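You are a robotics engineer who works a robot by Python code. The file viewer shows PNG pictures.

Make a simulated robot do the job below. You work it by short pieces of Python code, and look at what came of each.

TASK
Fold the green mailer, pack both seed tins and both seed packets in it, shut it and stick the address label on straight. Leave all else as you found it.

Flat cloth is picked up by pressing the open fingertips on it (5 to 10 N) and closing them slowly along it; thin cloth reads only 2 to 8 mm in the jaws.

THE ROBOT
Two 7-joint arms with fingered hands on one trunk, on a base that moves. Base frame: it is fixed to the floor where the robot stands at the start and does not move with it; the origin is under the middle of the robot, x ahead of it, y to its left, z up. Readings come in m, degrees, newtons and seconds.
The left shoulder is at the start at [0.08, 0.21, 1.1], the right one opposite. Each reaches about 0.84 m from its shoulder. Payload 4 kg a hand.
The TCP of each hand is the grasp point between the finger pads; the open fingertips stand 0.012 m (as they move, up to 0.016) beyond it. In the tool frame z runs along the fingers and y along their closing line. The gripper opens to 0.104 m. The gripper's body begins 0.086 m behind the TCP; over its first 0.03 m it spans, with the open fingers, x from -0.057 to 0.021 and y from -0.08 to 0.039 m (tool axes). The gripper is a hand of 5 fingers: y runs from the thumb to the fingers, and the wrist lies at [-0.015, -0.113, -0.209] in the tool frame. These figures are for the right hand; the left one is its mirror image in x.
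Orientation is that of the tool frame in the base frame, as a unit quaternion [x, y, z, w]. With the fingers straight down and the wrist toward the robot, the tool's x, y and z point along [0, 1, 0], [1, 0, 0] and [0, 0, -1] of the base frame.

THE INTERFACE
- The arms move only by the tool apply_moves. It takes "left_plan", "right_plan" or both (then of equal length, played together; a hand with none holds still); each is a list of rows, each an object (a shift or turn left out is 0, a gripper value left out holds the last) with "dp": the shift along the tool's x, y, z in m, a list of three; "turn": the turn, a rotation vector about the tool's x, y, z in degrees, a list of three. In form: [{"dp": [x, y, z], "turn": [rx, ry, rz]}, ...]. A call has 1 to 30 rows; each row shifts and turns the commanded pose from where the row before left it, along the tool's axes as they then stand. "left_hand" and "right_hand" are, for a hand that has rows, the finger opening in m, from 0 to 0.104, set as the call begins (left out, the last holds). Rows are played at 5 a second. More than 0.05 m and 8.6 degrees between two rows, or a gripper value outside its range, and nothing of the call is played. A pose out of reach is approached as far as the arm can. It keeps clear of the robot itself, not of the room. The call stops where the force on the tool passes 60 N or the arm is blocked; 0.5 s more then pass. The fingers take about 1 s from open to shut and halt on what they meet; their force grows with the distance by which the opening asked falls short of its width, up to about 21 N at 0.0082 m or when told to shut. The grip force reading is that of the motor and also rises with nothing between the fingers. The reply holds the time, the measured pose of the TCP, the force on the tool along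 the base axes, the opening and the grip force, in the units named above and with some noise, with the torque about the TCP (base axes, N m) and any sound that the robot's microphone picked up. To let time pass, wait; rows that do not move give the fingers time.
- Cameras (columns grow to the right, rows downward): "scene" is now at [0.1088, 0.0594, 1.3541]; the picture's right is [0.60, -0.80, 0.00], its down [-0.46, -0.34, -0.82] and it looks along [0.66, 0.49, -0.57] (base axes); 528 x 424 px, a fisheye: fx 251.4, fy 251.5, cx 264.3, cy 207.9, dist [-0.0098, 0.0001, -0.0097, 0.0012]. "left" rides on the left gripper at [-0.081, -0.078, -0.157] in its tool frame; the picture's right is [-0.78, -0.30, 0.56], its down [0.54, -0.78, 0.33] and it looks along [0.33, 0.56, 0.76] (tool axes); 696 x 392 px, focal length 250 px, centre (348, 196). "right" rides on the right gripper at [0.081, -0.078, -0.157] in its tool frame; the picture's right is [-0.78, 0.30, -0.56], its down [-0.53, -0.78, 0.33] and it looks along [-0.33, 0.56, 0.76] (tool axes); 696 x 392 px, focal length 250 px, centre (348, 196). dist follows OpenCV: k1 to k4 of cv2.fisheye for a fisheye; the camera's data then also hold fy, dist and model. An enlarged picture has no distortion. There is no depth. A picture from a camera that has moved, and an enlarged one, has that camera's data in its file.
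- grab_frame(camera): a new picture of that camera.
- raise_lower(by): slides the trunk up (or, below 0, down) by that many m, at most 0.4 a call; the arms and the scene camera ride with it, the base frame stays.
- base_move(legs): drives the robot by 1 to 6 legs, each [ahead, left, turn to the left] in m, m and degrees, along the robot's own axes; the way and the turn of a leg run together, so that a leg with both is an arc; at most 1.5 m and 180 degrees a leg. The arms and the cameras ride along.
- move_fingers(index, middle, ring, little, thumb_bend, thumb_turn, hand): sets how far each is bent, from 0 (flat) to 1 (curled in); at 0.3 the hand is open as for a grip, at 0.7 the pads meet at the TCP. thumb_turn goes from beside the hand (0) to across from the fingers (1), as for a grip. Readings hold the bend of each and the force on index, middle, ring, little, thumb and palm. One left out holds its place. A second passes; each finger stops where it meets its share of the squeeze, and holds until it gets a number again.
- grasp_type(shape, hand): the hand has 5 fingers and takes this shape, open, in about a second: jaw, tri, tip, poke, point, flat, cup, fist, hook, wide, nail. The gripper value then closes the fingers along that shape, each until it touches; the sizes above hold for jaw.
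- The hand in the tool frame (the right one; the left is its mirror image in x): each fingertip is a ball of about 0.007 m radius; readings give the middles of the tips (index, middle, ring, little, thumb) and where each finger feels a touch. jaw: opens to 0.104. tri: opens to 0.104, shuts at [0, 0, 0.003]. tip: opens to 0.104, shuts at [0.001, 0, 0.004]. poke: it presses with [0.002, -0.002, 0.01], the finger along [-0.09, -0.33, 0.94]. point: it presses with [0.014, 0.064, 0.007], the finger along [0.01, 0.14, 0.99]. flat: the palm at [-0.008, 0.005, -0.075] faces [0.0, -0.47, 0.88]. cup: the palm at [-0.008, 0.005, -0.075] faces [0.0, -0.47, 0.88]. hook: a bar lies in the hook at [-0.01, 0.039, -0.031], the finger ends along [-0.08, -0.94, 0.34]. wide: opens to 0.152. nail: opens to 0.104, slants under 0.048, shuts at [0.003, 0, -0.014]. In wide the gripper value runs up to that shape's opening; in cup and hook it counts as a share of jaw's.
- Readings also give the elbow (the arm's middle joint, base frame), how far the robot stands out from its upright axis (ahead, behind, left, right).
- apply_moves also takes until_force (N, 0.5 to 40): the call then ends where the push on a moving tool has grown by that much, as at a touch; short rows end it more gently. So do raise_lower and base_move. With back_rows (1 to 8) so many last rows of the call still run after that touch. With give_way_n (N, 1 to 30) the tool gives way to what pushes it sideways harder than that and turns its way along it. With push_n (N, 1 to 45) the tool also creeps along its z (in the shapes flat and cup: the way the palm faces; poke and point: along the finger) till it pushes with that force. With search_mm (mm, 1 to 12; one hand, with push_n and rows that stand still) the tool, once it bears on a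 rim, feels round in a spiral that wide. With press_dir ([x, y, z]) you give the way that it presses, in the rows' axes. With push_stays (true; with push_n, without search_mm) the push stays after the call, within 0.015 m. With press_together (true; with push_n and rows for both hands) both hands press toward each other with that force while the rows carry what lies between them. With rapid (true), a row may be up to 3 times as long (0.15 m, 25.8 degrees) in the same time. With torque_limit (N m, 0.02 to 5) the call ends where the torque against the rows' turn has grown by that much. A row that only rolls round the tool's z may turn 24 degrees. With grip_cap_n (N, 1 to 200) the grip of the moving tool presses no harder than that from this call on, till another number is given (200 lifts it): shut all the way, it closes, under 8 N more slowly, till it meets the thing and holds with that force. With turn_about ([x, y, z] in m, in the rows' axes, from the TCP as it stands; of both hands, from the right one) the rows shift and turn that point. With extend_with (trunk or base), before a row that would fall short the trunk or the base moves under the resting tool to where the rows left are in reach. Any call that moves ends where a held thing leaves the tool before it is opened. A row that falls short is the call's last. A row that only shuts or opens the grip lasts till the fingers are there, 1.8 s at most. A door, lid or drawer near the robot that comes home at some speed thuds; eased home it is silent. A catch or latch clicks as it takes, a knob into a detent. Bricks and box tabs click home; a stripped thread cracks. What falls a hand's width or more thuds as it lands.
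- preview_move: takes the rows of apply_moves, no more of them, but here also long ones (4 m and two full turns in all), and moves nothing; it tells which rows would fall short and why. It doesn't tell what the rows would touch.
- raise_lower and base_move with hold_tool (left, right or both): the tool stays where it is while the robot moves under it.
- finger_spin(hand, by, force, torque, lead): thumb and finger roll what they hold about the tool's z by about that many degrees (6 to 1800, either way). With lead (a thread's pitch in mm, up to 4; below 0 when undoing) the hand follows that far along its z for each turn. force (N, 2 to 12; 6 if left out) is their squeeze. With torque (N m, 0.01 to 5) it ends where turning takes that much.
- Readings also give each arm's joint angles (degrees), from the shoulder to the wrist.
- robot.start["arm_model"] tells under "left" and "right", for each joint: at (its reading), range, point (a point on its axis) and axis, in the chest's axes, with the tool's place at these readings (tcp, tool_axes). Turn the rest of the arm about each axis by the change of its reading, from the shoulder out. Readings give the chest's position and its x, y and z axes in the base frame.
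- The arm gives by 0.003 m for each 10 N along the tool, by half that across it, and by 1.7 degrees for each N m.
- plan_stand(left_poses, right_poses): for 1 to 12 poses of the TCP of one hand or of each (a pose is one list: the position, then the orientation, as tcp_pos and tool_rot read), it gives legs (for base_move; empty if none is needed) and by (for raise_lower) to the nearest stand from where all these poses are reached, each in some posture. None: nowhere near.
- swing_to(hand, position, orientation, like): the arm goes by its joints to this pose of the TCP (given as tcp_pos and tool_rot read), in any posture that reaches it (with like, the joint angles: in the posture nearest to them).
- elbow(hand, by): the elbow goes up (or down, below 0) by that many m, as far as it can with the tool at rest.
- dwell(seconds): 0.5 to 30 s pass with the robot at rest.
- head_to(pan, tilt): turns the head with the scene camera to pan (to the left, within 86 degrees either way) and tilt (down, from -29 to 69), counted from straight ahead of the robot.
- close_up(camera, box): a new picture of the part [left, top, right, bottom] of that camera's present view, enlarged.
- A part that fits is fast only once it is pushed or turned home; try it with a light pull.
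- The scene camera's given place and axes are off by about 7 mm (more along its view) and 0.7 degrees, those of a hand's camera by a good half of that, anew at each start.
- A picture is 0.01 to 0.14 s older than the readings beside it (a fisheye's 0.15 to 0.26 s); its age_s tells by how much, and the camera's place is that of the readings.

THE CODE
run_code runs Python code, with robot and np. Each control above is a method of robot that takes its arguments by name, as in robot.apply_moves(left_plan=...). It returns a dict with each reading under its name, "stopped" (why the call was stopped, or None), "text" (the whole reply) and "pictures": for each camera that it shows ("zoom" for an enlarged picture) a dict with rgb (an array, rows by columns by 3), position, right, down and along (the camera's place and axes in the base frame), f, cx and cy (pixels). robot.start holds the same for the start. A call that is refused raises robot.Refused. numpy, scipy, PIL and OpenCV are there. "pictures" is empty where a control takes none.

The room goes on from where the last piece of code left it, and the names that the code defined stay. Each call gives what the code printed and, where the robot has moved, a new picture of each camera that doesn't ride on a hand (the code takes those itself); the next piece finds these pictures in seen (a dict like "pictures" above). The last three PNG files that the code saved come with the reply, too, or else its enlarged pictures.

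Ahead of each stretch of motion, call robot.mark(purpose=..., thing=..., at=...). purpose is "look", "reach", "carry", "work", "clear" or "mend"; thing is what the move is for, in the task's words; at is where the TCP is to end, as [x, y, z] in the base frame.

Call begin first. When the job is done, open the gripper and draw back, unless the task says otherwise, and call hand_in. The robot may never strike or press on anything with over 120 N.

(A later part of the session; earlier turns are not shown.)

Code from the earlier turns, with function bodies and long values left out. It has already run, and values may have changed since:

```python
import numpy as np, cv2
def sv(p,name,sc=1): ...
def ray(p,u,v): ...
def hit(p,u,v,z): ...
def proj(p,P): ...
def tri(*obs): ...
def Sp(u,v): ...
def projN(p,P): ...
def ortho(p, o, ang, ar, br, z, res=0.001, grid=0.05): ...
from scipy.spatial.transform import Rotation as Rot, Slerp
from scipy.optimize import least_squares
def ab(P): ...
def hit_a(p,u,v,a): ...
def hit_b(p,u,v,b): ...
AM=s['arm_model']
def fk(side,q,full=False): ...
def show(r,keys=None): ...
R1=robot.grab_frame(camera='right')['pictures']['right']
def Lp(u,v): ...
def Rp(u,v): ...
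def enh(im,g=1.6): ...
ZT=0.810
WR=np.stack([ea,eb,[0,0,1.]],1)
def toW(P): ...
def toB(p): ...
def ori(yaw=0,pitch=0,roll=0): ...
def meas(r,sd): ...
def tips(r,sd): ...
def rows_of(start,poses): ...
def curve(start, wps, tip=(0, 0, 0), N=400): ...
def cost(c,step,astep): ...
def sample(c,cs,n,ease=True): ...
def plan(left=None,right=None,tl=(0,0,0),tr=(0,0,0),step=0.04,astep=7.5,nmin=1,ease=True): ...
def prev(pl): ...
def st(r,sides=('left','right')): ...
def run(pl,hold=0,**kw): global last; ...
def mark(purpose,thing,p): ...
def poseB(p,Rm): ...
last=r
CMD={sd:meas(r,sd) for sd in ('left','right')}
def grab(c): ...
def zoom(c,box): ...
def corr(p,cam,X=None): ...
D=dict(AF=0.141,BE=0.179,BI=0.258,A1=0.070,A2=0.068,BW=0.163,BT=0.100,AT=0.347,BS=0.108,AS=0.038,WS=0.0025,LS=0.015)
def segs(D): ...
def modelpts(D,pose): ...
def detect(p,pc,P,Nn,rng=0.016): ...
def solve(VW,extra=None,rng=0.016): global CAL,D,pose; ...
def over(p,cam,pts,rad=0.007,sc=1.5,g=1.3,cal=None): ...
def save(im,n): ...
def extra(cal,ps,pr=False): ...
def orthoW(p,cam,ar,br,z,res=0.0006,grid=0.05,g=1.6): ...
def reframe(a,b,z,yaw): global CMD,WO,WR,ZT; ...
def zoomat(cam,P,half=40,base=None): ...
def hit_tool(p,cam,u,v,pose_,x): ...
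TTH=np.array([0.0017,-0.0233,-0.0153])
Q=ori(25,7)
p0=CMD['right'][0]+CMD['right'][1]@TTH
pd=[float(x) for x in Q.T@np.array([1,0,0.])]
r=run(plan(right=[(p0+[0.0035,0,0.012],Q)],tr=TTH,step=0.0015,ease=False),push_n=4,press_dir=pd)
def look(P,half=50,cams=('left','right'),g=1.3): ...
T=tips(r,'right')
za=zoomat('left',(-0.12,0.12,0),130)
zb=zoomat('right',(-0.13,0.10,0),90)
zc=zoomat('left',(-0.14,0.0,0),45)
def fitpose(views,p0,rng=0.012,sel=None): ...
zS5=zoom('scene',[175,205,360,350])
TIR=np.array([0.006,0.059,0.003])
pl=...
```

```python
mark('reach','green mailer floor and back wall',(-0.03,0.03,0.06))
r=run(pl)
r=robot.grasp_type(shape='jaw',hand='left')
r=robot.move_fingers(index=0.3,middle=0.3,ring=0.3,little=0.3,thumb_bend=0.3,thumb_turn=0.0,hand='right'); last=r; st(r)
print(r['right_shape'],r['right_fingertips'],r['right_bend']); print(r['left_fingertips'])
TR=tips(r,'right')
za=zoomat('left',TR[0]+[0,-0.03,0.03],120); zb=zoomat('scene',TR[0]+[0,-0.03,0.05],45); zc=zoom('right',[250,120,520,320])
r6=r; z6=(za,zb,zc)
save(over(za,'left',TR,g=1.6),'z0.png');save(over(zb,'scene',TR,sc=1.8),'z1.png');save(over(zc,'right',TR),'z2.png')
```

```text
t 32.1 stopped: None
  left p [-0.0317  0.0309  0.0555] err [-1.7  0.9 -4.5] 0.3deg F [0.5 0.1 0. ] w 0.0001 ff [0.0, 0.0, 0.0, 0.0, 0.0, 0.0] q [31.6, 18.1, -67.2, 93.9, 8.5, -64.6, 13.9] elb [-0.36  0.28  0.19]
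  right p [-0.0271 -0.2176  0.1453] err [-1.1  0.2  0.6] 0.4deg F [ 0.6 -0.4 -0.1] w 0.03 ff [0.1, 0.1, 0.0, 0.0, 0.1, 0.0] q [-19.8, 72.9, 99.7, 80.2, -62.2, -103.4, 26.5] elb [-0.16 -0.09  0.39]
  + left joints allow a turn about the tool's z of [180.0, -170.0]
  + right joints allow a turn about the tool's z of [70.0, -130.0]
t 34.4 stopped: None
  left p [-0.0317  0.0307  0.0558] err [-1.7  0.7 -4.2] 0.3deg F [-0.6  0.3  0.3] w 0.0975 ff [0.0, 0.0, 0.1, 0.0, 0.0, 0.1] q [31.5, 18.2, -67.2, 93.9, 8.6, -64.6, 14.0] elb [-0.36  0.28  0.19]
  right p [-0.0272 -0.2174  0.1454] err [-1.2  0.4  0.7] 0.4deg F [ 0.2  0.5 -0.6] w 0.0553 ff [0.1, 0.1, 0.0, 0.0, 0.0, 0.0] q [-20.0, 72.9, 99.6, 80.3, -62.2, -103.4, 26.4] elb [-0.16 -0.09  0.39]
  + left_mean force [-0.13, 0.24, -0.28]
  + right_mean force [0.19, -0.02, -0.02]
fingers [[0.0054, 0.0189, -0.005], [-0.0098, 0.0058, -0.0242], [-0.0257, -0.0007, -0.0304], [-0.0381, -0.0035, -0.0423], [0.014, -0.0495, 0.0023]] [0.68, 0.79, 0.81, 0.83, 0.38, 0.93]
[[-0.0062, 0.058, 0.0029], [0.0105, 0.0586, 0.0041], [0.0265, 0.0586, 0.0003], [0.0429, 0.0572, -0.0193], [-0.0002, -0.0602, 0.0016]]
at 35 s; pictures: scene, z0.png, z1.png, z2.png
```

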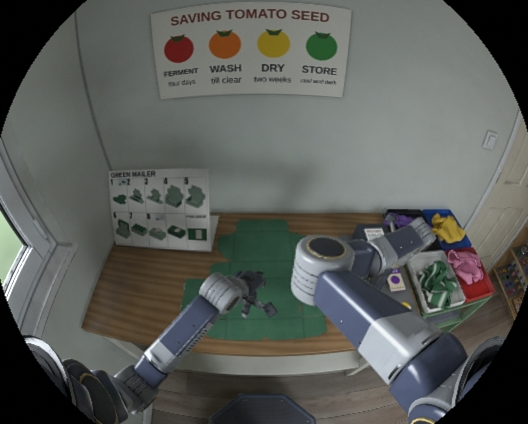

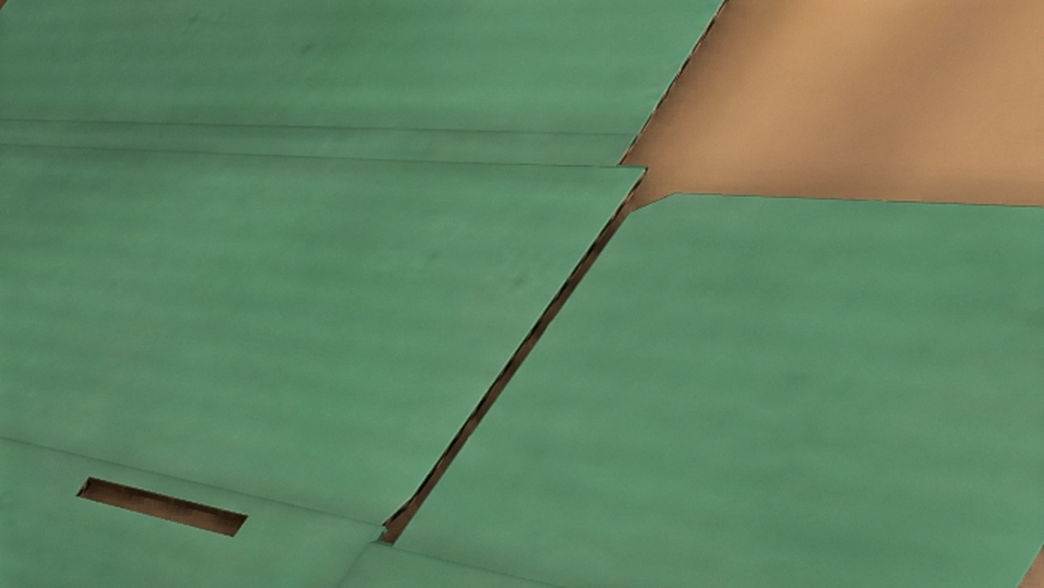

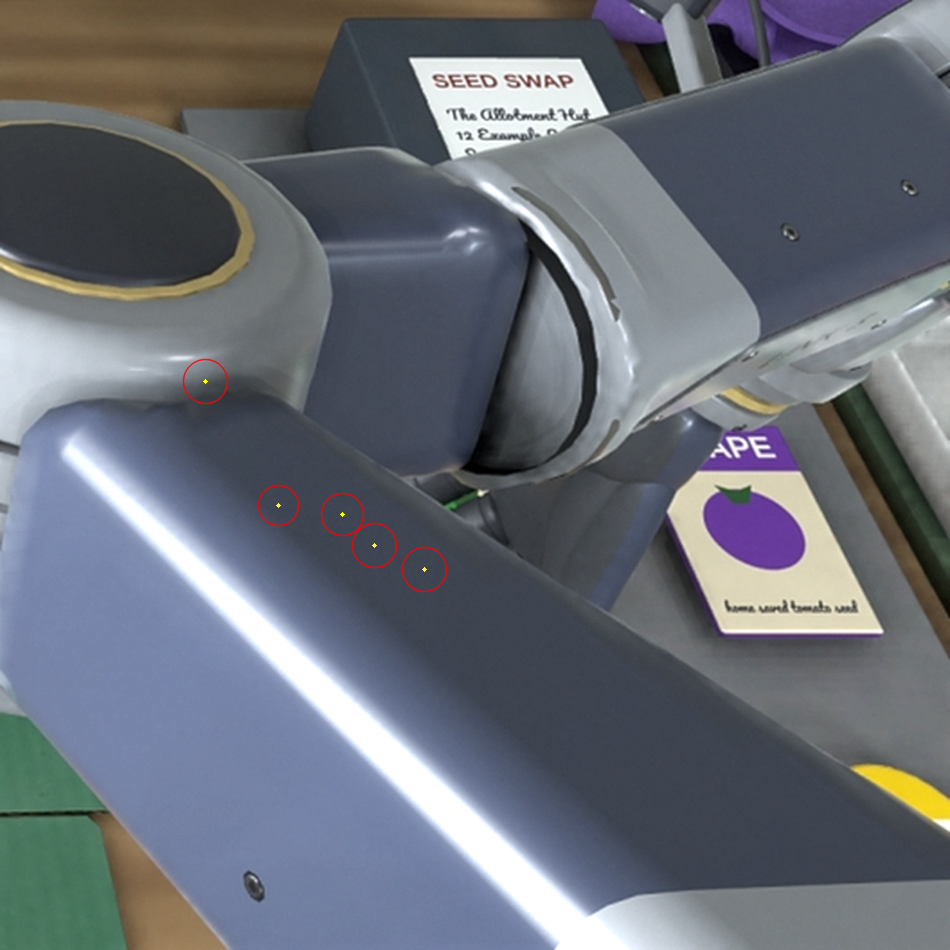

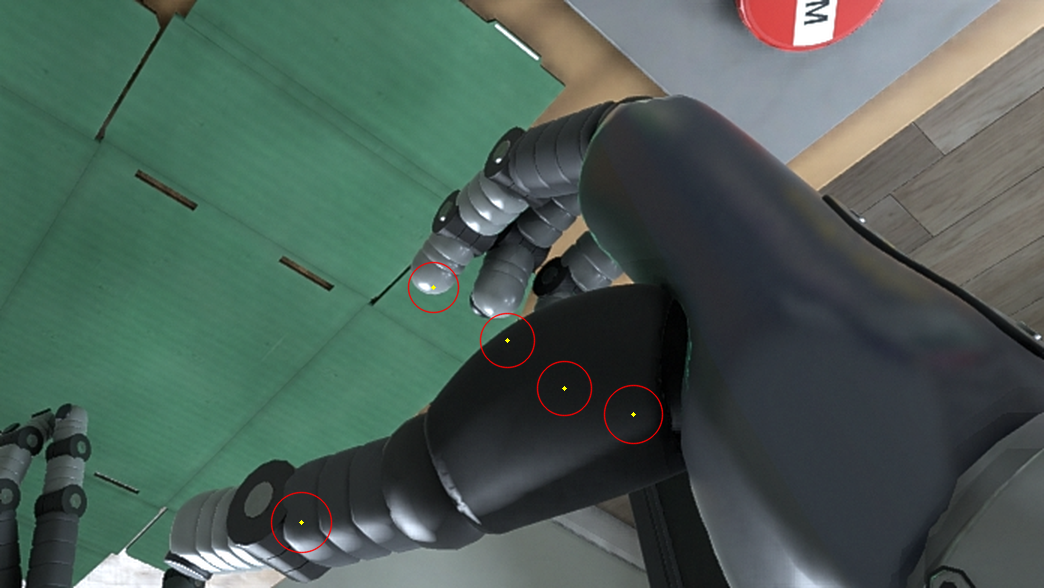

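```python
CMD={sd:meas(last,sd) for sd in CMD}
def chest(r=None):
    r=r or last; return np.array(r['chest position']),np.array(r['chest axes']).T
def fkW(sd,q,dz=0,dxy=(0,0)):
    cp,cR=chest(); P,T,pts=fk(sd,q,True); off=np.array([dxy[0],dxy[1],dz])
    return toW(cp+cR@P)+off,WR.T@cR@T,np.array([toW(cp+cR@x) for x in pts])+off
print(fkW('right',last['right_joint angles'])[0],CMD['right'][0],fkW('right',last['right_joint angles'])[2][3])
def ik(sd,p,Rm,q0,w=0.002,dz=0,dxy=(0,0),qref=None):
    rg=np.array(AM[sd]['range']); q0=np.clip(np.array(q0,float),rg[:,0]+1e-3,rg[:,1]-1e-3); qref=q0 if qref is None else np.array(qref,float)
    def res(q):
        P,T,_=fkW(sd,q,dz,dxy); return np.r_[(P-p)*100,Rot.from_matrix(T.T@Rm).as_rotvec()*20,(q-qref)*w]
    so=least_squares(res,q0,bounds=(rg[:,0],rg[:,1]),max_nfev=60); return so.x,np.linalg.norm(so.fun[:6])
def Rb(deg): return Rot.from_rotvec([0,-np.radians(deg),0]).as_matrix()   # turns +a toward +z
A0=-0.147
for nm,tip,Q in [('now',CMD['right'][0]+CMD['right'][1]@TIR,CMD['right'][1]),('entry',(A0+0.14,-0.104,0.015),ori(-90,-65)),('45',(A0+0.13,-0.104,0.055),Rb(45)@ori(-90,-65)),('90',(A0+0.083,-0.104,0.08),Rb(75)@ori(-90,-65)),('120',(A0+0.04,-0.104,0.08),Rb(80)@ori(-90,-65))]:
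    for q0 in ([-20,73,99,80,-62,-103,26],[40,40,-67,80,60,-60,-100],[60,60,-100,80,100,-70,150],[20,30,-20,80,20,-90,120]):
        q,e=ik('right',np.array(tip)-Q@TIR,Q,q0); print(nm,q.round(0),round(e,3),'elb',fkW('right',q)[2][3].round(2),'wr',fkW('right',q)[2][5].round(2))
```

```text
[-0.0284912  -0.21911568  0.14572   ] [-0.02722956 -0.21738748  0.1454    ] [-0.15626849 -0.08919811  0.39393597]
now [ -20.   73.  100.   80.  -62. -103.   27.] 0.0 elb [-0.16 -0.09  0.39] wr [-0.04 -0.36  0.34]
now [  44.  105. -147.   80.  -12.   44. -111.] 0.002 elb [-0.22 -0.41  0.57] wr [-0.04 -0.36  0.34]
now [ 65.  69. -95.  80.  97. -75. 102.] 0.001 elb [-0.32 -0.47  0.37] wr [-0.04 -0.36  0.34]
now [  35.   32.  -20.   80.   41. -115.   87.] 0.001 elb [-0.31 -0.29  0.21] wr [-0.04 -0.36  0.34]
entry [-38.  70. 111.  76. -54. -86.  40.] 0.0 elb [-0.21 -0.02  0.38] wr [-0.03 -0.22  0.26]
entry [  28.   92. -147.   92.   59.   -3. -172.] 5.567 elb [-0.16 -0.36  0.5 ] wr [-0.11 -0.2   0.25]
entry [  46.   61. -101.   76.   89.  -59.  116.] 0.001 elb [-0.25 -0.41  0.33] wr [-0.03 -0.22  0.26]
entry [ 18.  24. -22.  76.  37. -96.  97.] 0.0 elb [-0.32 -0.24  0.2 ] wr [-0.03 -0.22  0.26]
45 [-50.  69. 139. 103.  -4. -83. -18.] 0.002 elb [-0.25  0.02  0.39] wr [-0.21 -0.22  0.21]
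45 [  62.   67. -137.  103.  -22.  -23. -157.] 0.003 elb [-0.3  -0.46  0.37] wr [-0.21 -0.22  0.21]
45 [  88.   43. -127.  103.   30.  -25.  120.] 0.003 elb [-0.43 -0.42  0.27] wr [-0.21 -0.22  0.21]
45 [ 18. -13. -11. 103.  39. -57.  58.] 0.002 elb [-0.5  -0.18  0.19] wr [-0.21 -0.22  0.21]
90 [-75.  42. 147.  94.  47. -91. -24.] 2.66 elb [-0.37  0.    0.27] wr [-0.27 -0.24  0.13]
90 [ 58. -34. -18.  96.  77. -64. -17.] 0.002 elb [-0.52 -0.05  0.24] wr [-0.31 -0.22  0.12]
90 [ 105.   42. -147.   94.   30.   16.   94.] 2.666 elb [-0.49 -0.41  0.27] wr [-0.27 -0.24  0.13]
90 [ 47. -32. -15.  96.  82. -57. -15.] 0.004 elb [-0.55 -0.08  0.24] wr [-0.31 -0.22  0.12]
120 [ -62.   39.  147.   88.   41. -107.  -34.] 5.611 elb [-0.33 -0.02  0.26] wr [-0.29 -0.28  0.11]
120 [ 55. -38.  -9.  93.  86. -71. -29.] 0.001 elb [-0.54 -0.04  0.26] wr [-0.35 -0.22  0.1 ]
120 [ 107.   43. -147.   88.    5.   28.  113.] 5.77 elb [-0.49 -0.41  0.27] wr [-0.28 -0.27  0.11]
120 [ 56. -38.  -9.  93.  85. -71. -29.] 0.004 elb [-0.54 -0.04  0.26] wr [-0.35 -0.22  0.1 ]
at 35 s; pictures: none, as the robot has not moved
```

```python
q0=np.array(last['right_joint angles'])
dxy=(-0.10,0)
def chain(sd,poses,q,**kw):
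    for nm,p,Q in poses:
        q,e=ik(sd,p,Q,q,**kw); pts=fkW(sd,q,kw.get('dz',0),kw.get('dxy',(0,0)))[2]; print(nm,q.round(0),round(e,3),'elb',pts[3].round(2),'wr',pts[5].round(2))
    return q
Qe=ori(-90,-65)
ps=[(nm,np.array(tip)-Q@TIR,Q) for nm,tip,Q in [('hover',(A0+0.14,-0.23,0.08),Qe),('entry',(A0+0.14,-0.104,0.015),Qe),('20',(A0+0.14,-0.104,0.03),Rb(20)@Qe),('45',(A0+0.13,-0.104,0.055),Rb(45)@Qe),('70',(A0+0.11,-0.104,0.075),Rb(60)@Qe),('90',(A0+0.083,-0.104,0.08),Rb(72)@Qe),('120',(A0+0.04,-0.104,0.08),Rb(78)@Qe)]]
chain('right',ps,[35,45,-55,60,65,-85,100],dxy=dxy)
for ql in ([35,45,-55,60,65,-85,100],[25,35,-20,60,35,-100,90],[45,60,-90,60,90,-70,105]):
    q1,e=ik('right',ps[0][1],ps[0][2],ql); print(q1.round(0),e)
    for f in np.linspace(0,1,9):
        P,T,pts=fkW('right',q0*(1-f)+q1*f); print('  ',(P+T@TIR).round(2),P.round(2),pts[3].round(2))
```

```text
hover [ 35.  57. -51.  47.  69. -91.  90.] 0.001 elb [-0.33 -0.36  0.31] wr [-0.03 -0.35  0.33]
entry [ 22.  51. -53.  45.  67. -78.  99.] 0.0 elb [-0.32 -0.3   0.28] wr [-0.03 -0.22  0.26]
20 [ 36.  36. -57.  70.  53. -67.  97.] 0.001 elb [-0.4  -0.32  0.23] wr [-0.11 -0.22  0.25]
45 [ 51.  11. -56.  86.  42. -50.  72.] 0.001 elb [-0.5  -0.25  0.18] wr [-0.21 -0.22  0.21]
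70 [ 54.  -6. -46.  90.  52. -44.  38.] 0.001 elb [-0.56 -0.18  0.18] wr [-0.26 -0.22  0.18]
90 [ 57. -16. -38.  88.  72. -45.   3.] 0.002 elb [-0.58 -0.13  0.19] wr [-0.3  -0.22  0.14]
120 [ 58. -24. -28.  88.  82. -54. -16.] 0.001 elb [-0.6  -0.09  0.21] wr [-0.35 -0.22  0.11]
[ 54.  43. -56.  77.  63. -99.  97.] 0.0004867451125338964
   [-0.02 -0.24  0.09] [-0.03 -0.22  0.15] [-0.16 -0.09  0.39]
   [ 0.05 -0.36  0.15] [ 0.03 -0.32  0.2 ] [-0.15 -0.13  0.37]
   [ 0.09 -0.43  0.23] [ 0.07 -0.39  0.27] [-0.15 -0.18  0.34]
   [ 0.12 -0.46  0.29] [ 0.1  -0.41  0.32] [-0.16 -0.23  0.32]
   [ 0.14 -0.45  0.31] [ 0.12 -0.4   0.34] [-0.18 -0.27  0.3 ]
   [ 0.15 -0.41  0.29] [ 0.12 -0.36  0.32] [-0.21 -0.31  0.29]
   [ 0.13 -0.35  0.23] [ 0.1  -0.32  0.27] [-0.25 -0.34  0.27]
   [ 0.08 -0.3   0.15] [ 0.06 -0.26  0.2 ] [-0.28 -0.36  0.26]
   [-0.01 -0.23  0.08] [-0.01 -0.21  0.13] [-0.32 -0.37  0.25]
[  32.   32.  -18.   77.   39. -112.   87.] 0.00032346807528291644
   [-0.02 -0.24  0.09] [-0.03 -0.22  0.15] [-0.16 -0.09  0.39]
   [ 0.02 -0.32  0.12] [ 0.01 -0.29  0.17] [-0.16 -0.12  0.36]
   [ 0.05 -0.38  0.16] [ 0.04 -0.34  0.2 ] [-0.16 -0.15  0.34]
   [ 0.07 -0.4   0.19] [ 0.06 -0.37  0.23] [-0.17 -0.19  0.31]
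   [ 0.08 -0.4   0.2 ] [ 0.07 -0.36  0.24] [-0.19 -0.22  0.28]
   [ 0.09 -0.38  0.19] [ 0.07 -0.34  0.23] [-0.21 -0.24  0.26]
   [ 0.07 -0.34  0.16] [ 0.06 -0.31  0.21] [-0.24 -0.26  0.24]
   [ 0.04 -0.29  0.12] [ 0.03 -0.26  0.17] [-0.27 -0.28  0.23]
   [-0.01 -0.23  0.08] [-0.01 -0.21  0.13] [-0.3  -0.29  0.22]
[ 61.  64. -90.  77.  92. -77. 102.] 0.0003847822250829977
   [-0.02 -0.24  0.09] [-0.03 -0.22  0.15] [-0.16 -0.09  0.39]
   [ 0.08 -0.37  0.2 ] [ 0.07 -0.34  0.24] [-0.14 -0.14  0.38]
   [ 0.15 -0.45  0.34] [ 0.12 -0.4   0.36] [-0.14 -0.19  0.37]
   [ 0.18 -0.45  0.45] [ 0.15 -0.4   0.46] [-0.15 -0.25  0.36]
   [ 0.21 -0.39  0.49] [ 0.17 -0.35  0.5 ] [-0.17 -0.3   0.35]
   [ 0.22 -0.32  0.45] [ 0.17 -0.28  0.46] [-0.19 -0.35  0.35]
   [ 0.19 -0.27  0.34] [ 0.15 -0.24  0.36] [-0.23 -0.39  0.34]
   [ 0.12 -0.24  0.2 ] [ 0.08 -0.22  0.24] [-0.27 -0.43  0.35]
   [-0.01 -0.23  0.08] [-0.01 -0.21  0.13] [-0.31 -0.45  0.35]
at 35 s; pictures: none, as the robot has not moved
```

```python
mark('reach','green mailer, back wall',ps[0][1])
r=robot.base_move(legs=[[-0.10,0,0]],hold_tool='both'); last=r; st(r); print(r['robot x, y, heading'],r['right_bend'])
q1,e=ik('right',ps[0][1],ps[0][2],[28,50,-35,47,55,-98,88]); print(q1,e)
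pb=poseB(ps[0][1],ps[0][2])
try:
    r=robot.swing_to(hand='right',position=pb[:3],orientation=pb[3:],like=[float(x) for x in q1]); last=r
    CMD={sd:meas(r,sd) for sd in CMD}; st(r); print(r['right_fingertips'],r['right_bend'])
except robot.Refused as e: print('refused',e)
```

```text
t 38.6 stopped: None
  left p [-0.0288  0.0311  0.0569] err [2.9 0.4 1.1] 0.0deg F [ 0.5 -0.2 -0.3] w 0.0975 ff [0.0, 0.0, 0.1, 0.0, 0.0, 0.0] q [17.7, 37.5, -59.8, 72.8, 22.6, -57.3, 15.5] elb [-0.36  0.29  0.24]
  right p [-0.0248 -0.2189  0.146 ] err [ 2.4 -1.6  0.6] 0.0deg F [ 0.1 -0.2 -0.5] w 0.1409 ff [0.0, 0.0, 0.0, 0.1, 0.0, 0.0] q [-8.9, 76.0, 96.8, 52.1, -63.5, -96.6, 43.5] elb [-0.23 -0.14  0.41]
[-0.0347, 0.4625, 22.6] [0.33, 0.3, 0.3, 0.43, 0.34, 0.03]
[ 29.96256971  52.71107382 -33.97083693  48.17862289  54.47075169
 -96.91695127  87.54096709] 1.7145890160141635e-05
t 43.5 stopped: None
  left p [-0.0288  0.0309  0.057 ] err [0. 0. 0.] 0.0deg F [ 0.1 -0.  -0.1] w 0.0975 ff [0.0, 0.1, 0.2, 0.0, 0.1, 0.0] q [17.7, 37.6, -59.8, 72.9, 22.7, -57.5, 15.5] elb [-0.36  0.29  0.23]
  right p [-0.0129 -0.2092  0.1354] err [0. 0. 0.] 0.0deg F [-0.7  0.1  1.4] w 0.1416 ff [0.1, 0.0, 0.0, 0.0, 0.0, 0.0] q [29.3, 52.2, -31.0, 48.4, 52.4, -98.2, 86.9] elb [-0.33 -0.32  0.28]
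[[0.0066, 0.0548, 0.0044], [-0.0115, 0.0594, 0.0043], [-0.0276, 0.0599, -0.0006], [-0.0439, 0.0577, -0.0184], [0.1074, -0.0277, -0.0806]] [0.32, 0.3, 0.3, 0.3, 0.35, 0.03]
at 44 s; pictures: scene
```

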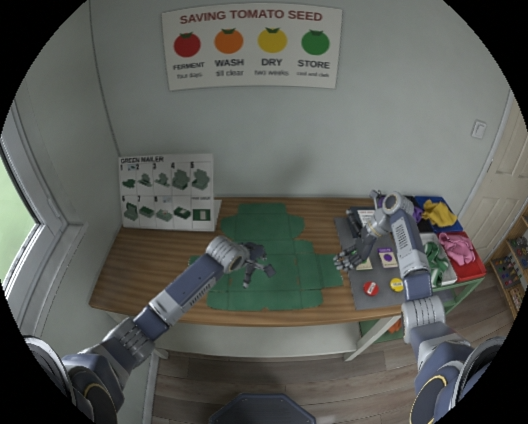

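```python
mark('reach','green mailer floor',(-0.027,0.012,0.013))
r=robot.move_fingers(thumb_bend=0.9,hand='right')
QL=ori(-25)
r=run(plan(left=[((-0.027,0.012,0.024),QL)],nmin=5),left_hand=0.06)
print(r['left_fingertips'],tips(r,'left').round(4))
r=run(plan(left=[((-0.027,0.012,0.005),QL)],step=0.003,ease=False),until_force=3)
print(r['left_fingertips'],tips(r,'left').round(4)); print(r['right_fingertips'],r['right_bend'])
look(tips(r,'left')[0],60,cams=('left','right'))
```

```text
t 46.9 stopped: None
  left p [-0.0285  0.0114  0.0241] err [-1.5 -0.6  0.1] 0.3deg F [ 0.6 -0.2  0.1] w 0.0594 ff [0.1, 0.0, 0.1, 0.0, 0.0, 0.0] q [13.1, 36.9, -59.5, 66.2, 20.6, -51.8, 17.9] elb [-0.35  0.27  0.24]
  + left joints allow a turn about the tool's z of [80.0, -100.0]
[[-0.0055, 0.037, 0.0042], [0.0112, 0.0375, 0.0039], [0.0276, 0.0378, -0.0007], [0.0419, 0.0395, -0.014], [-0.0003, -0.0375, 0.0028]] [[ 0.0026 -0.0093  0.0198]
 [ 0.0101  0.0056  0.0201]
 [ 0.0174  0.0203  0.0246]
 [ 0.0251  0.0325  0.0379]
 [-0.0626  0.0271  0.0214]]
t 48.6 stopped: stopped in row 6 (left hand): the force on the tool changed by as much as was asked; the commanded pose now lies on the row's line, as far along as the tool got
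  left p [-0.0275  0.0123  0.0137] err [0. 0. 0.] 0.3deg F [ 0.8 -0.9  0.5] w 0.0593 ff [0.1, 0.1, 0.1, 0.0, 0.0, 0.0] q [12.7, 36.4, -59.4, 64.6, 20.3, -49.9, 17.6] elb [-0.35  0.27  0.23]
  + left joints allow a turn about the tool's z of [80.0, -100.0]
  + stopped in row 6 (left hand) the force on the tool changed by as much as was asked; the commanded pose now lies on the row's line, as far along as the tool got
[[-0.0055, 0.037, 0.0042], [0.0112, 0.0375, 0.0039], [0.0276, 0.0378, -0.0007], [0.0419, 0.0395, -0.014], [-0.0004, -0.0378, 0.0032]] [[ 0.0036 -0.0085  0.0095]
 [ 0.0112  0.0064  0.0098]
 [ 0.0185  0.0211  0.0144]
 [ 0.0261  0.0333  0.0277]
 [-0.0618  0.0282  0.0105]]
[[0.0066, 0.0567, 0.0033], [-0.0115, 0.0594, 0.0043], [-0.0276, 0.0599, -0.0006], [-0.0439, 0.0577, -0.0184], [0.0549, 0.0363, -0.0487]] [0.31, 0.3, 0.3, 0.3, 0.95, 0.18]
at 49 s; pictures: scene, z0.png, z1.png
```

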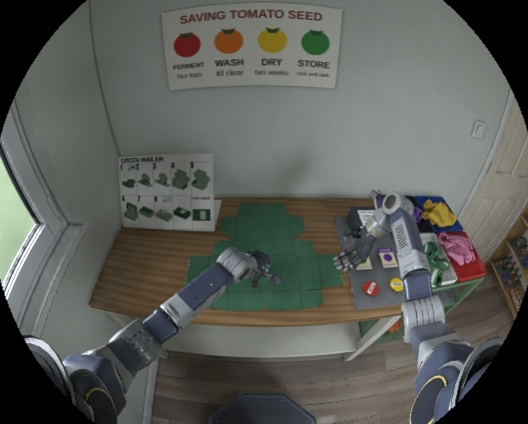

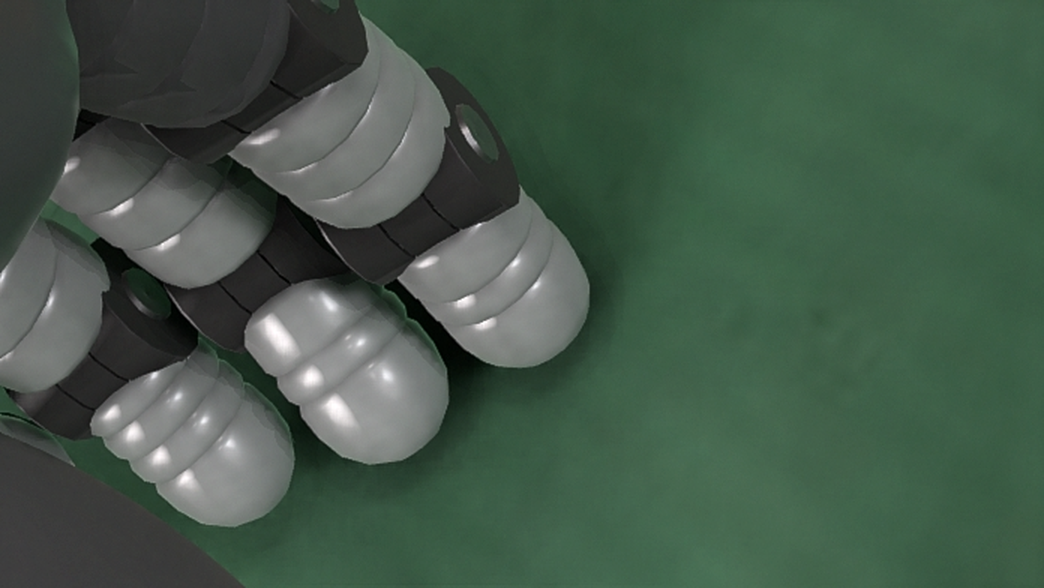

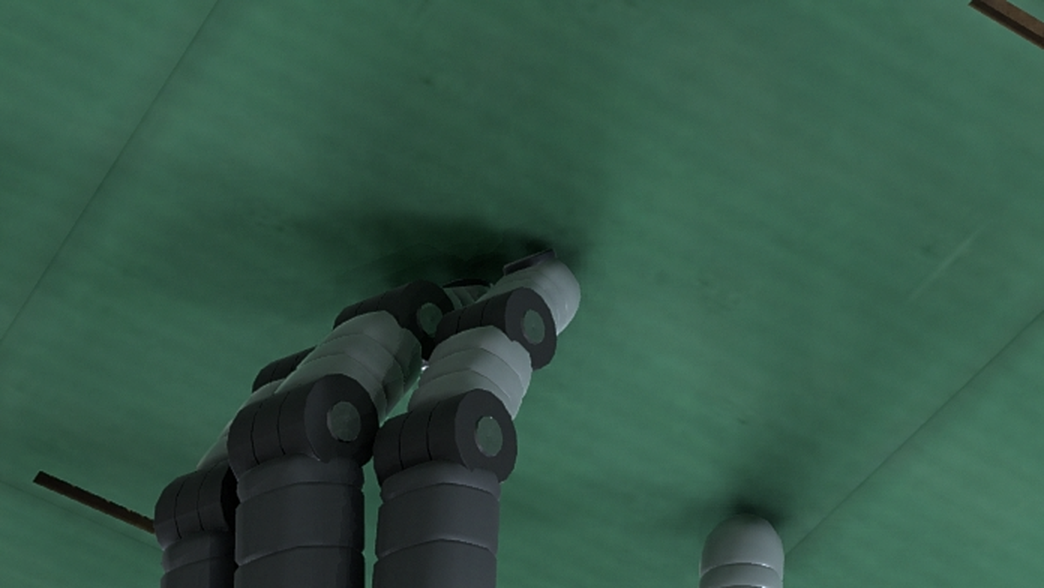

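```python
p0=CMD['left'][0].copy(); tgt=p0+[-0.149,0,0]
mark('work','green mailer (draw it over the edge)',tgt)
QL=ori(-26.3)
pl=plan(left=[(tgt,QL)],step=0.016)
pl['left']=[CMD['left']]*4+pl['left']
r=run(pl,push_n=8)
print(r['left_fingertips'],tips(r,'left').round(4))
zS6=zoom('scene',[175,215,360,360])
bp=fitpose([('scene',zS6)],[-0.146,0.003,0.0015,0],rng=0.016)
save(orthoW(zS6,'scene',(-0.32,0.26),(-0.3,0.3),0.0015),'a.png')
```

```text
t 52.1 stopped: None
  left p [-0.1744  0.0125  0.0129] err [0. 0. 0.] 0.0deg F [3.1 0.9 7.8] w 0.0611 ff [2.6, 5.3, 0.0, 0.1, 0.0, 0.1] q [33.6, 1.0, -64.5, 94.2, -2.9, -56.8, 6.1] elb [-0.53  0.23  0.18]
  + left_touch [[-0.0097, 0.0413, 0.0116], [0.0128, 0.0361, 0.0114], None, None, None]
  + left joints allow a turn about the tool's z of [190.0, -160.0]
[[-0.006, 0.0379, 0.0039], [0.0105, 0.0368, 0.0027], [0.0276, 0.0378, -0.0007], [0.0419, 0.0395, -0.014], [-0.0004, -0.0378, 0.0032]] [[-0.1429 -0.0095  0.0096]
 [-0.1367  0.0058  0.0108]
 [-0.1284  0.0207  0.0143]
 [-0.1208  0.0329  0.0276]
 [-0.2085  0.0287  0.0091]]
numpy/_core/_methods.py:222: RuntimeWarning: Degrees of freedom <= 0 for slice
  ret = _var(a, axis=axis, dtype=dtype, out=out, ddof=ddof,
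numpy/_core/_methods.py:180: RuntimeWarning: invalid value encountered in divide
  arrmean = um.true_divide(arrmean, div, out=arrmean,
numpy/_core/_methods.py:214: RuntimeWarning: invalid value encountered in scalar divide
  ret = ret.dtype.type(ret / rcount)
n 0 rms nan pose [-0.146  0.003] 0.0
at 52 s; pictures: scene, a.png
```

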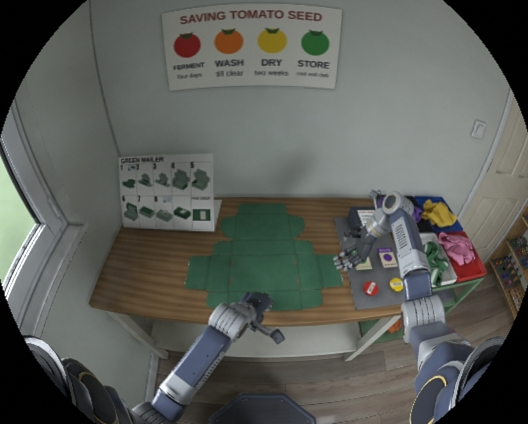

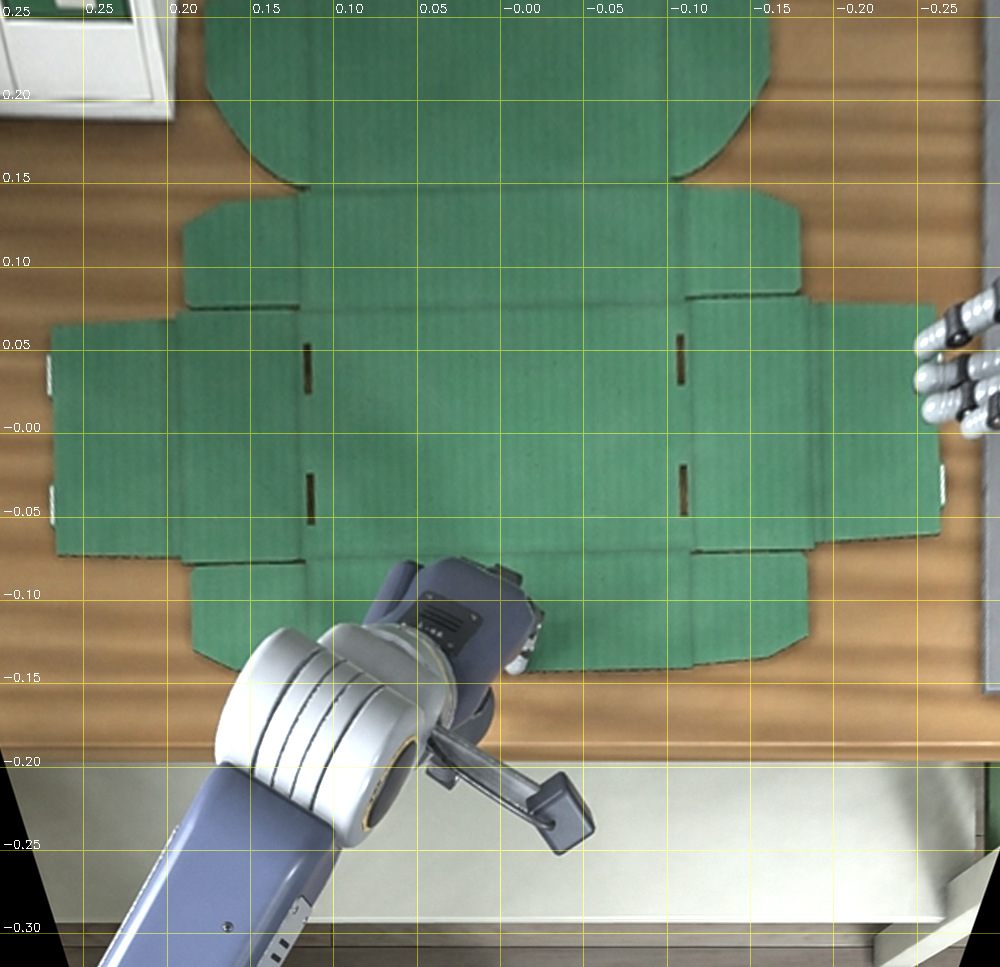

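```python
zr=zoom('right',[345,140,445,200]); zl=zoom('left',[265,140,385,215])
print(last['right_fingertips'],last['right_bend'],last['left_bend'])
save(over(zr,'right',tips(last,'right')),'z0.png'); save(over(zl,'left',tips(last,'left'),g=1.6),'z1.png')
zs=zoomat('scene',tips(last,'right')[0]+[0,-0.05,0.03],32); save(over(zs,'scene',tips(last,'right'),sc=1.8),'z2.png')
```

```text
[[0.0066, 0.0567, 0.0033], [-0.0115, 0.0594, 0.0043], [-0.0276, 0.0599, -0.0006], [-0.0442, 0.0557, -0.019], [0.0549, 0.0363, -0.0487]] [0.31, 0.3, 0.3, 0.3, 0.95, 0.18] [0.46, 0.48, 0.46, 0.47, 0.46, 1.0]
at 52 s; pictures: z0.png, z1.png, z2.png
```

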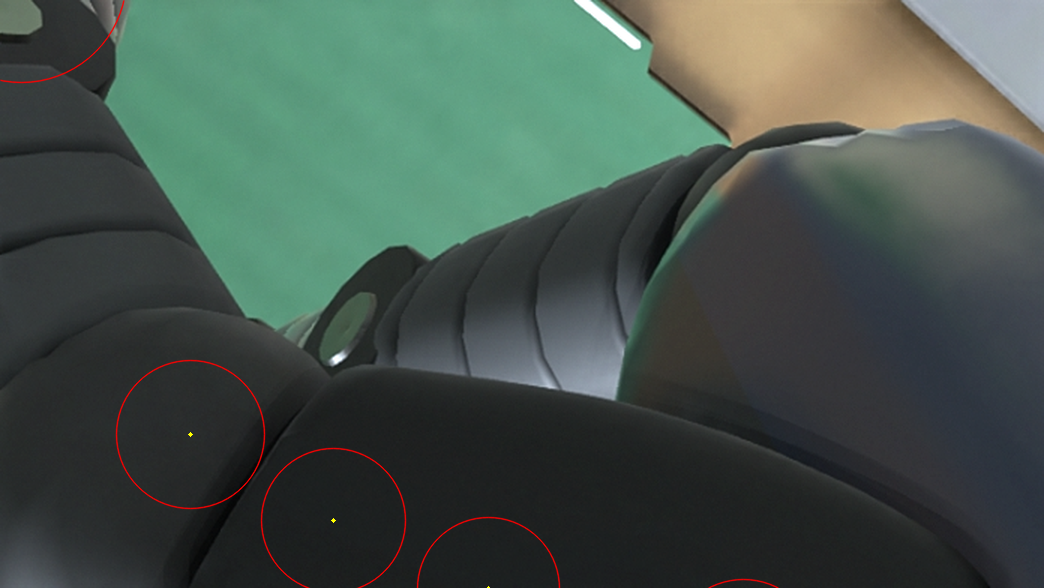

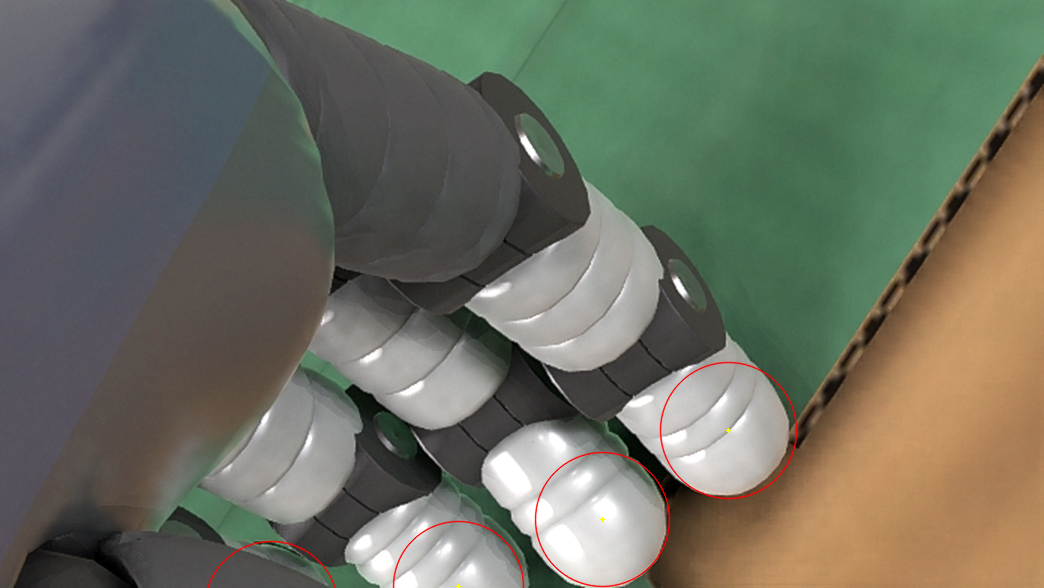

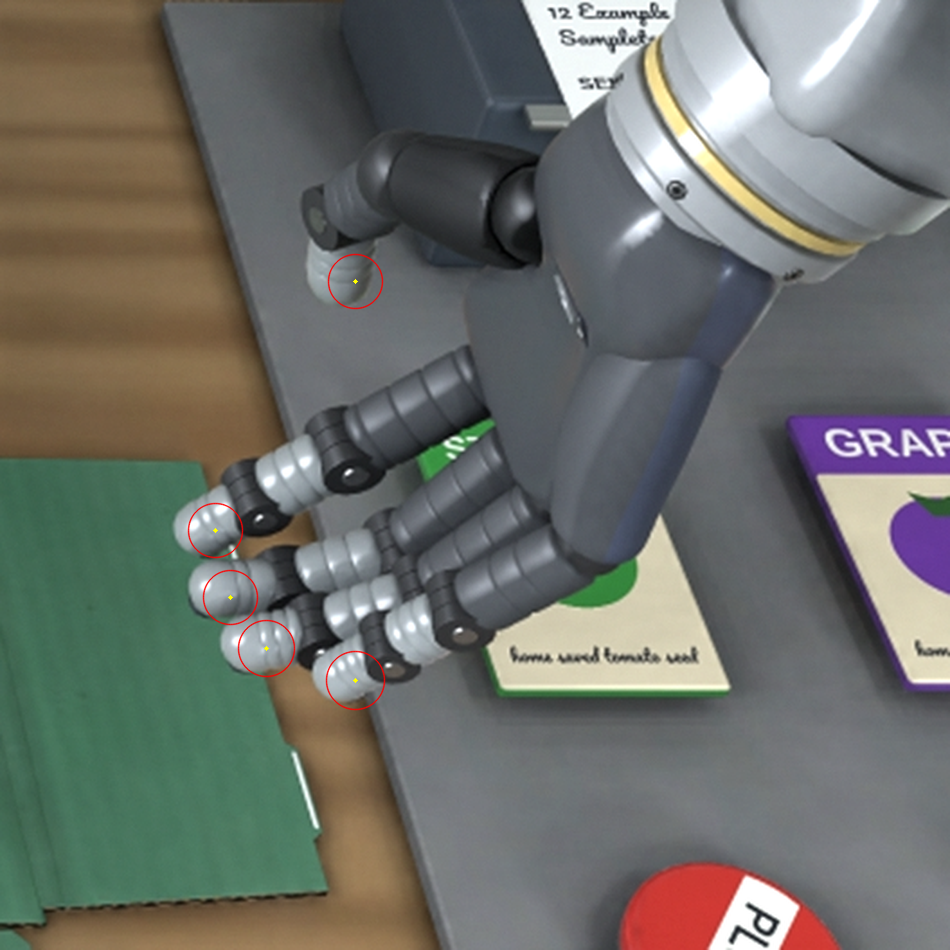

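```python
mL=meas(last,'left'); mR=meas(last,'right')
print('left idx bend .46')
for nm,(u,v) in dict(DIP=(686,284),PIP=(540,144)).items(): print(nm,[hit_tool(zl,'left',u/1.5,v/1.5,mL,x).round(4) for x in (-0.013,-0.014,-0.015)])
print('right idx open')
mR1=(toW([0.4622,0.7556,1.0678]),WR.T@Rot.from_quat([0.553,0.833,-0.002,0]).as_matrix())
for nm,(u,v) in dict(DIP=(363.7,176.8),PIP=(377.7,171.5)).items(): print(nm,[hit_tool(R1,'right',u,v,mR1,x).round(4) for x in (0.013,0.014,0.016)])
for nm,(u,v),x in [('iDIP',(262,520),-0.001),('iPIP',(351,474),-0.001),('lDIP',(393,670),-0.051),('lPIP',(465,635),-0.051),('thIP',(317,217),0.06),('iMCP',(500,375),0.006),('lMCP',(575,545),-0.044)]:
    print(nm,hit_tool(zs,'scene',(u-14)/1.8+15.5,v/1.8,mR,x).round(4))
```

```text
left idx bend .46
DIP [array([-0.013,  0.046, -0.009]), array([-0.014 ,  0.0439, -0.0115]), array([-0.015 ,  0.0419, -0.0139])]
PIP [array([-0.013 ,  0.0528, -0.0294]), array([-0.014 ,  0.0506, -0.0315]), array([-0.015 ,  0.0485, -0.0336])]
right idx open
DIP [array([ 0.013 ,  0.0542, -0.0127]), array([ 0.014 ,  0.0523, -0.0148]), array([ 0.016 ,  0.0486, -0.019 ])]
PIP [array([ 0.013 ,  0.0489, -0.0334]), array([ 0.014 ,  0.0471, -0.0352]), array([ 0.016 ,  0.0435, -0.0387])]
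iDIP [-0.001   0.0479 -0.0123]
iPIP [-0.001   0.0383 -0.0362]
lDIP [-0.051   0.0458 -0.0314]
lPIP [-0.051   0.0383 -0.0493]
thIP [ 0.06    0.0154 -0.0481]
iMCP [ 0.006   0.0242 -0.0764]
lMCP [-0.044   0.024  -0.0784]
at 52 s; pictures: none, as the robot has not moved
```

```python
QL=ori(-10,0.5)
mark('mend','green mailer floor (pads instead of nails)',(-0.010,0.018,0.013))
p0=CMD['left'][0].copy()
r=run(plan(left=[(p0+[0.006,0,0.014],CMD['left'][1]),((-0.03,0.018,0.03),QL),((-0.010,0.018,0.0185),QL)],step=0.03),left_hand=0.092)
CMD['left']=(meas(r,'left')[0],QL)
r=run({'left':[CMD['left']]*6},push_n=7)
print(r['left_fingertips'],tips(r,'left').round(4))
```

```text
t 54.0 stopped: None
  left p [-0.0131  0.0152  0.0133] err [-3.1 -2.8 -5.2] 0.8deg F [-0.2 -1.2  2.8] w 0.0924 ff [0.0, 2.6, 0.0, 0.1, 0.1, 0.0] q [6.3, 37.4, -55.0, 61.0, 8.6, -54.2, 37.1] elb [-0.35  0.25  0.23]
  + left_touch [None, [0.0095, 0.0528, 0.0122], None, None, None]
  + left joints allow a turn about the tool's z of [80.0, -80.0]
t 55.7 stopped: None
  left p [-0.0107  0.0162  0.0135] err [0. 0. 0.] 0.5deg F [-3.4  1.3  8.2] w 0.0929 ff [0.0, 7.8, 0.0, 0.1, 0.1, 0.0] q [6.2, 37.2, -55.1, 60.9, 7.8, -53.4, 37.7] elb [-0.35  0.25  0.23]
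  + left_mean force [-2.64, -0.62, 6.41]
  + left_touch [None, [0.0092, 0.0539, 0.012], None, None, None]
  + right_mean force [-0.04, 0.13, 0.08]
  + left joints allow a turn about the tool's z of [80.0, -70.0]
[[-0.0051, 0.0535, 0.0049], [0.0111, 0.0535, 0.0043], [0.0268, 0.0538, 0.0008], [0.0432, 0.0532, -0.0175], [-0.0001, -0.0547, 0.0034]] [[ 0.0411  0.0015  0.0091]
 [ 0.044   0.0174  0.0098]
 [ 0.0471  0.0328  0.0133]
 [ 0.0493  0.049   0.0317]
 [-0.0644  0.026   0.0095]]
at 56 s; pictures: scene
```

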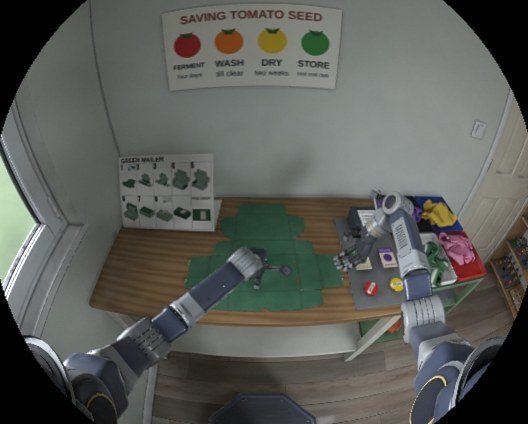

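```python
def sync(r,sd,Rk=None):
    p,Rm=meas(r,sd); F=WR.T@np.array(r[sd+'_contact_force']); zt=Rm[:,2]
    if np.linalg.norm(F)>2: p=p-(0.0005*(F@zt)*zt+0.0005*(F-(F@zt)*zt))
    CMD[sd]=(p,Rm if Rk is None else Rk)
p0=CMD['left'][0].copy()
mark('work','green mailer (draw it over the edge)',p0+[-0.149,0,0])
r=run(plan(left=[(p0+[-0.03,0,0],ori(-10,1.0))],step=0.010),push_n=7)
zS6=zoom('scene',[175,195,360,340])
bp=fitpose([('scene',zS6)],[-0.015,0.003,0.0015,0.02],rng=0.024); print(tips(r,'left').round(4))
```

```text
t 56.8 stopped: None
  left p [-0.0391  0.0155  0.0152] err [0. 0. 0.] 0.0deg F [ 3.2 -0.2  9.4] w 0.0918 ff [0.0, 0.0, 0.1, 0.0, 8.8, 0.0] q [9.1, 32.2, -56.0, 68.3, 4.0, -56.9, 38.3] elb [-0.37  0.26  0.22]
  + left_touch [None, None, None, None, [-0.0005, -0.0508, 0.0121]]
  + left joints allow a turn about the tool's z of [100.0, -90.0]
n 77 rms 0.32 pose [0.0017 0.0028] 1.35
[[ 0.0069  0.001   0.0104]
 [ 0.0138  0.0173  0.0122]
 [ 0.0186  0.0324  0.0146]
 [ 0.0209  0.0486  0.033 ]
 [-0.0818  0.0244  0.0099]]
at 57 s; pictures: scene, 117_zoom.png
```

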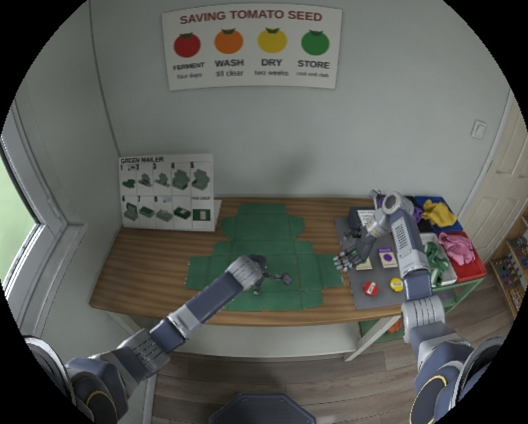

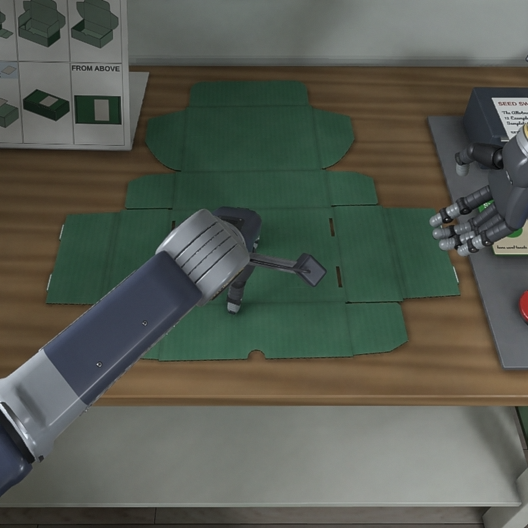

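```python
TML=np.array([0.011,0.0535,0.0043])
p0=CMD['left'][0]+CMD['left'][1]@TML; print(p0)
QL=ori(-10,-5)
pl=plan(left=[(p0+[0,0,-0.002],QL)],tl=TML,nmin=4,ease=False)
pl['left']+=[(pl['left'][-1][0]+[-0.008*i,0,0],QL) for i in (1,2,3,4)]
r=run(pl,push_n=7)
zS6=zoom('scene',[175,195,360,340])
bp=fitpose([('scene',zS6)],[-0.015,0.003,0.0015,0.02],rng=0.024); print(r['left_fingertips'],tips(r,'left').round(4))
```

```text
[0.01554572 0.0169004  0.01109475]
t 58.9 stopped: None
  left p [-0.0677  0.0151  0.0176] err [0. 0. 0.] 0.0deg F [ 3.3 -0.9  5.8] w 0.0936 ff [0.1, 6.4, 0.0, 0.1, 0.0, 0.0] q [10.1, 29.8, -56.0, 73.3, 5.0, -63.4, 37.1] elb [-0.39  0.26  0.21]
  + left_touch [None, [0.0092, 0.0547, 0.0118], None, None, None]
  + left joints allow a turn about the tool's z of [100.0, -90.0]
n 77 rms 0.29 pose [0.0016 0.0027] 1.35
[[-0.0062, 0.0536, 0.004], [0.011, 0.0533, 0.0041], [0.0268, 0.0538, 0.0008], [0.0426, 0.052, -0.0162], [-0.0002, -0.0547, 0.0028]] [[-0.0164 -0.0002  0.01  ]
 [-0.0137  0.0168  0.01  ]
 [-0.0102  0.0322  0.0132]
 [-0.0081  0.0479  0.0303]
 [-0.1216  0.0244  0.0185]]
at 59 s; pictures: scene, 120_zoom.png
```

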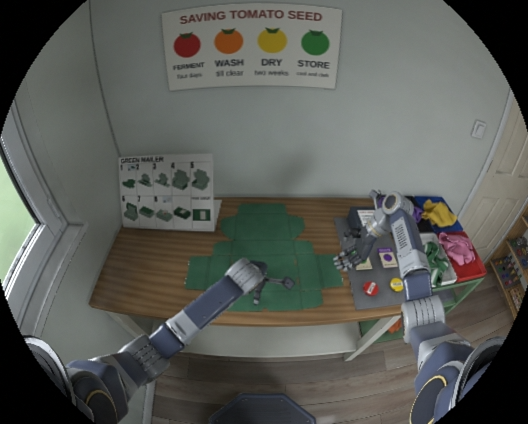

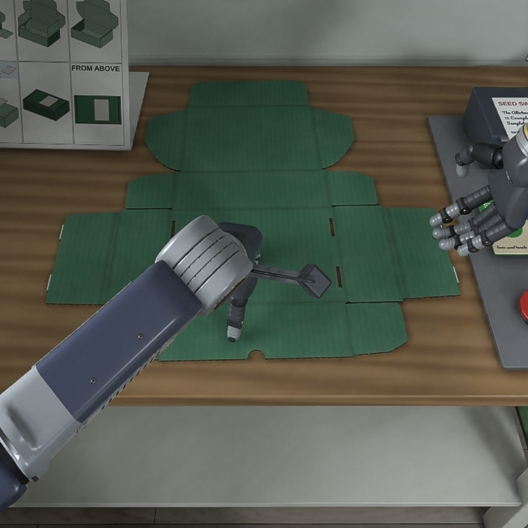

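```python
T=tips(last,'left')
za=zoomat('left',T[1],45); zb=zoomat('right',T[1]+[0,0,0.01],50)
save(over(za,'left',T,g=1.6),'z0.png'); save(over(zb,'right',T,g=1.3),'z1.png'); sv(grab('right'),'z2.png',1.5)
```

```text
at 59 s; pictures: z0.png, z1.png, z2.png
```

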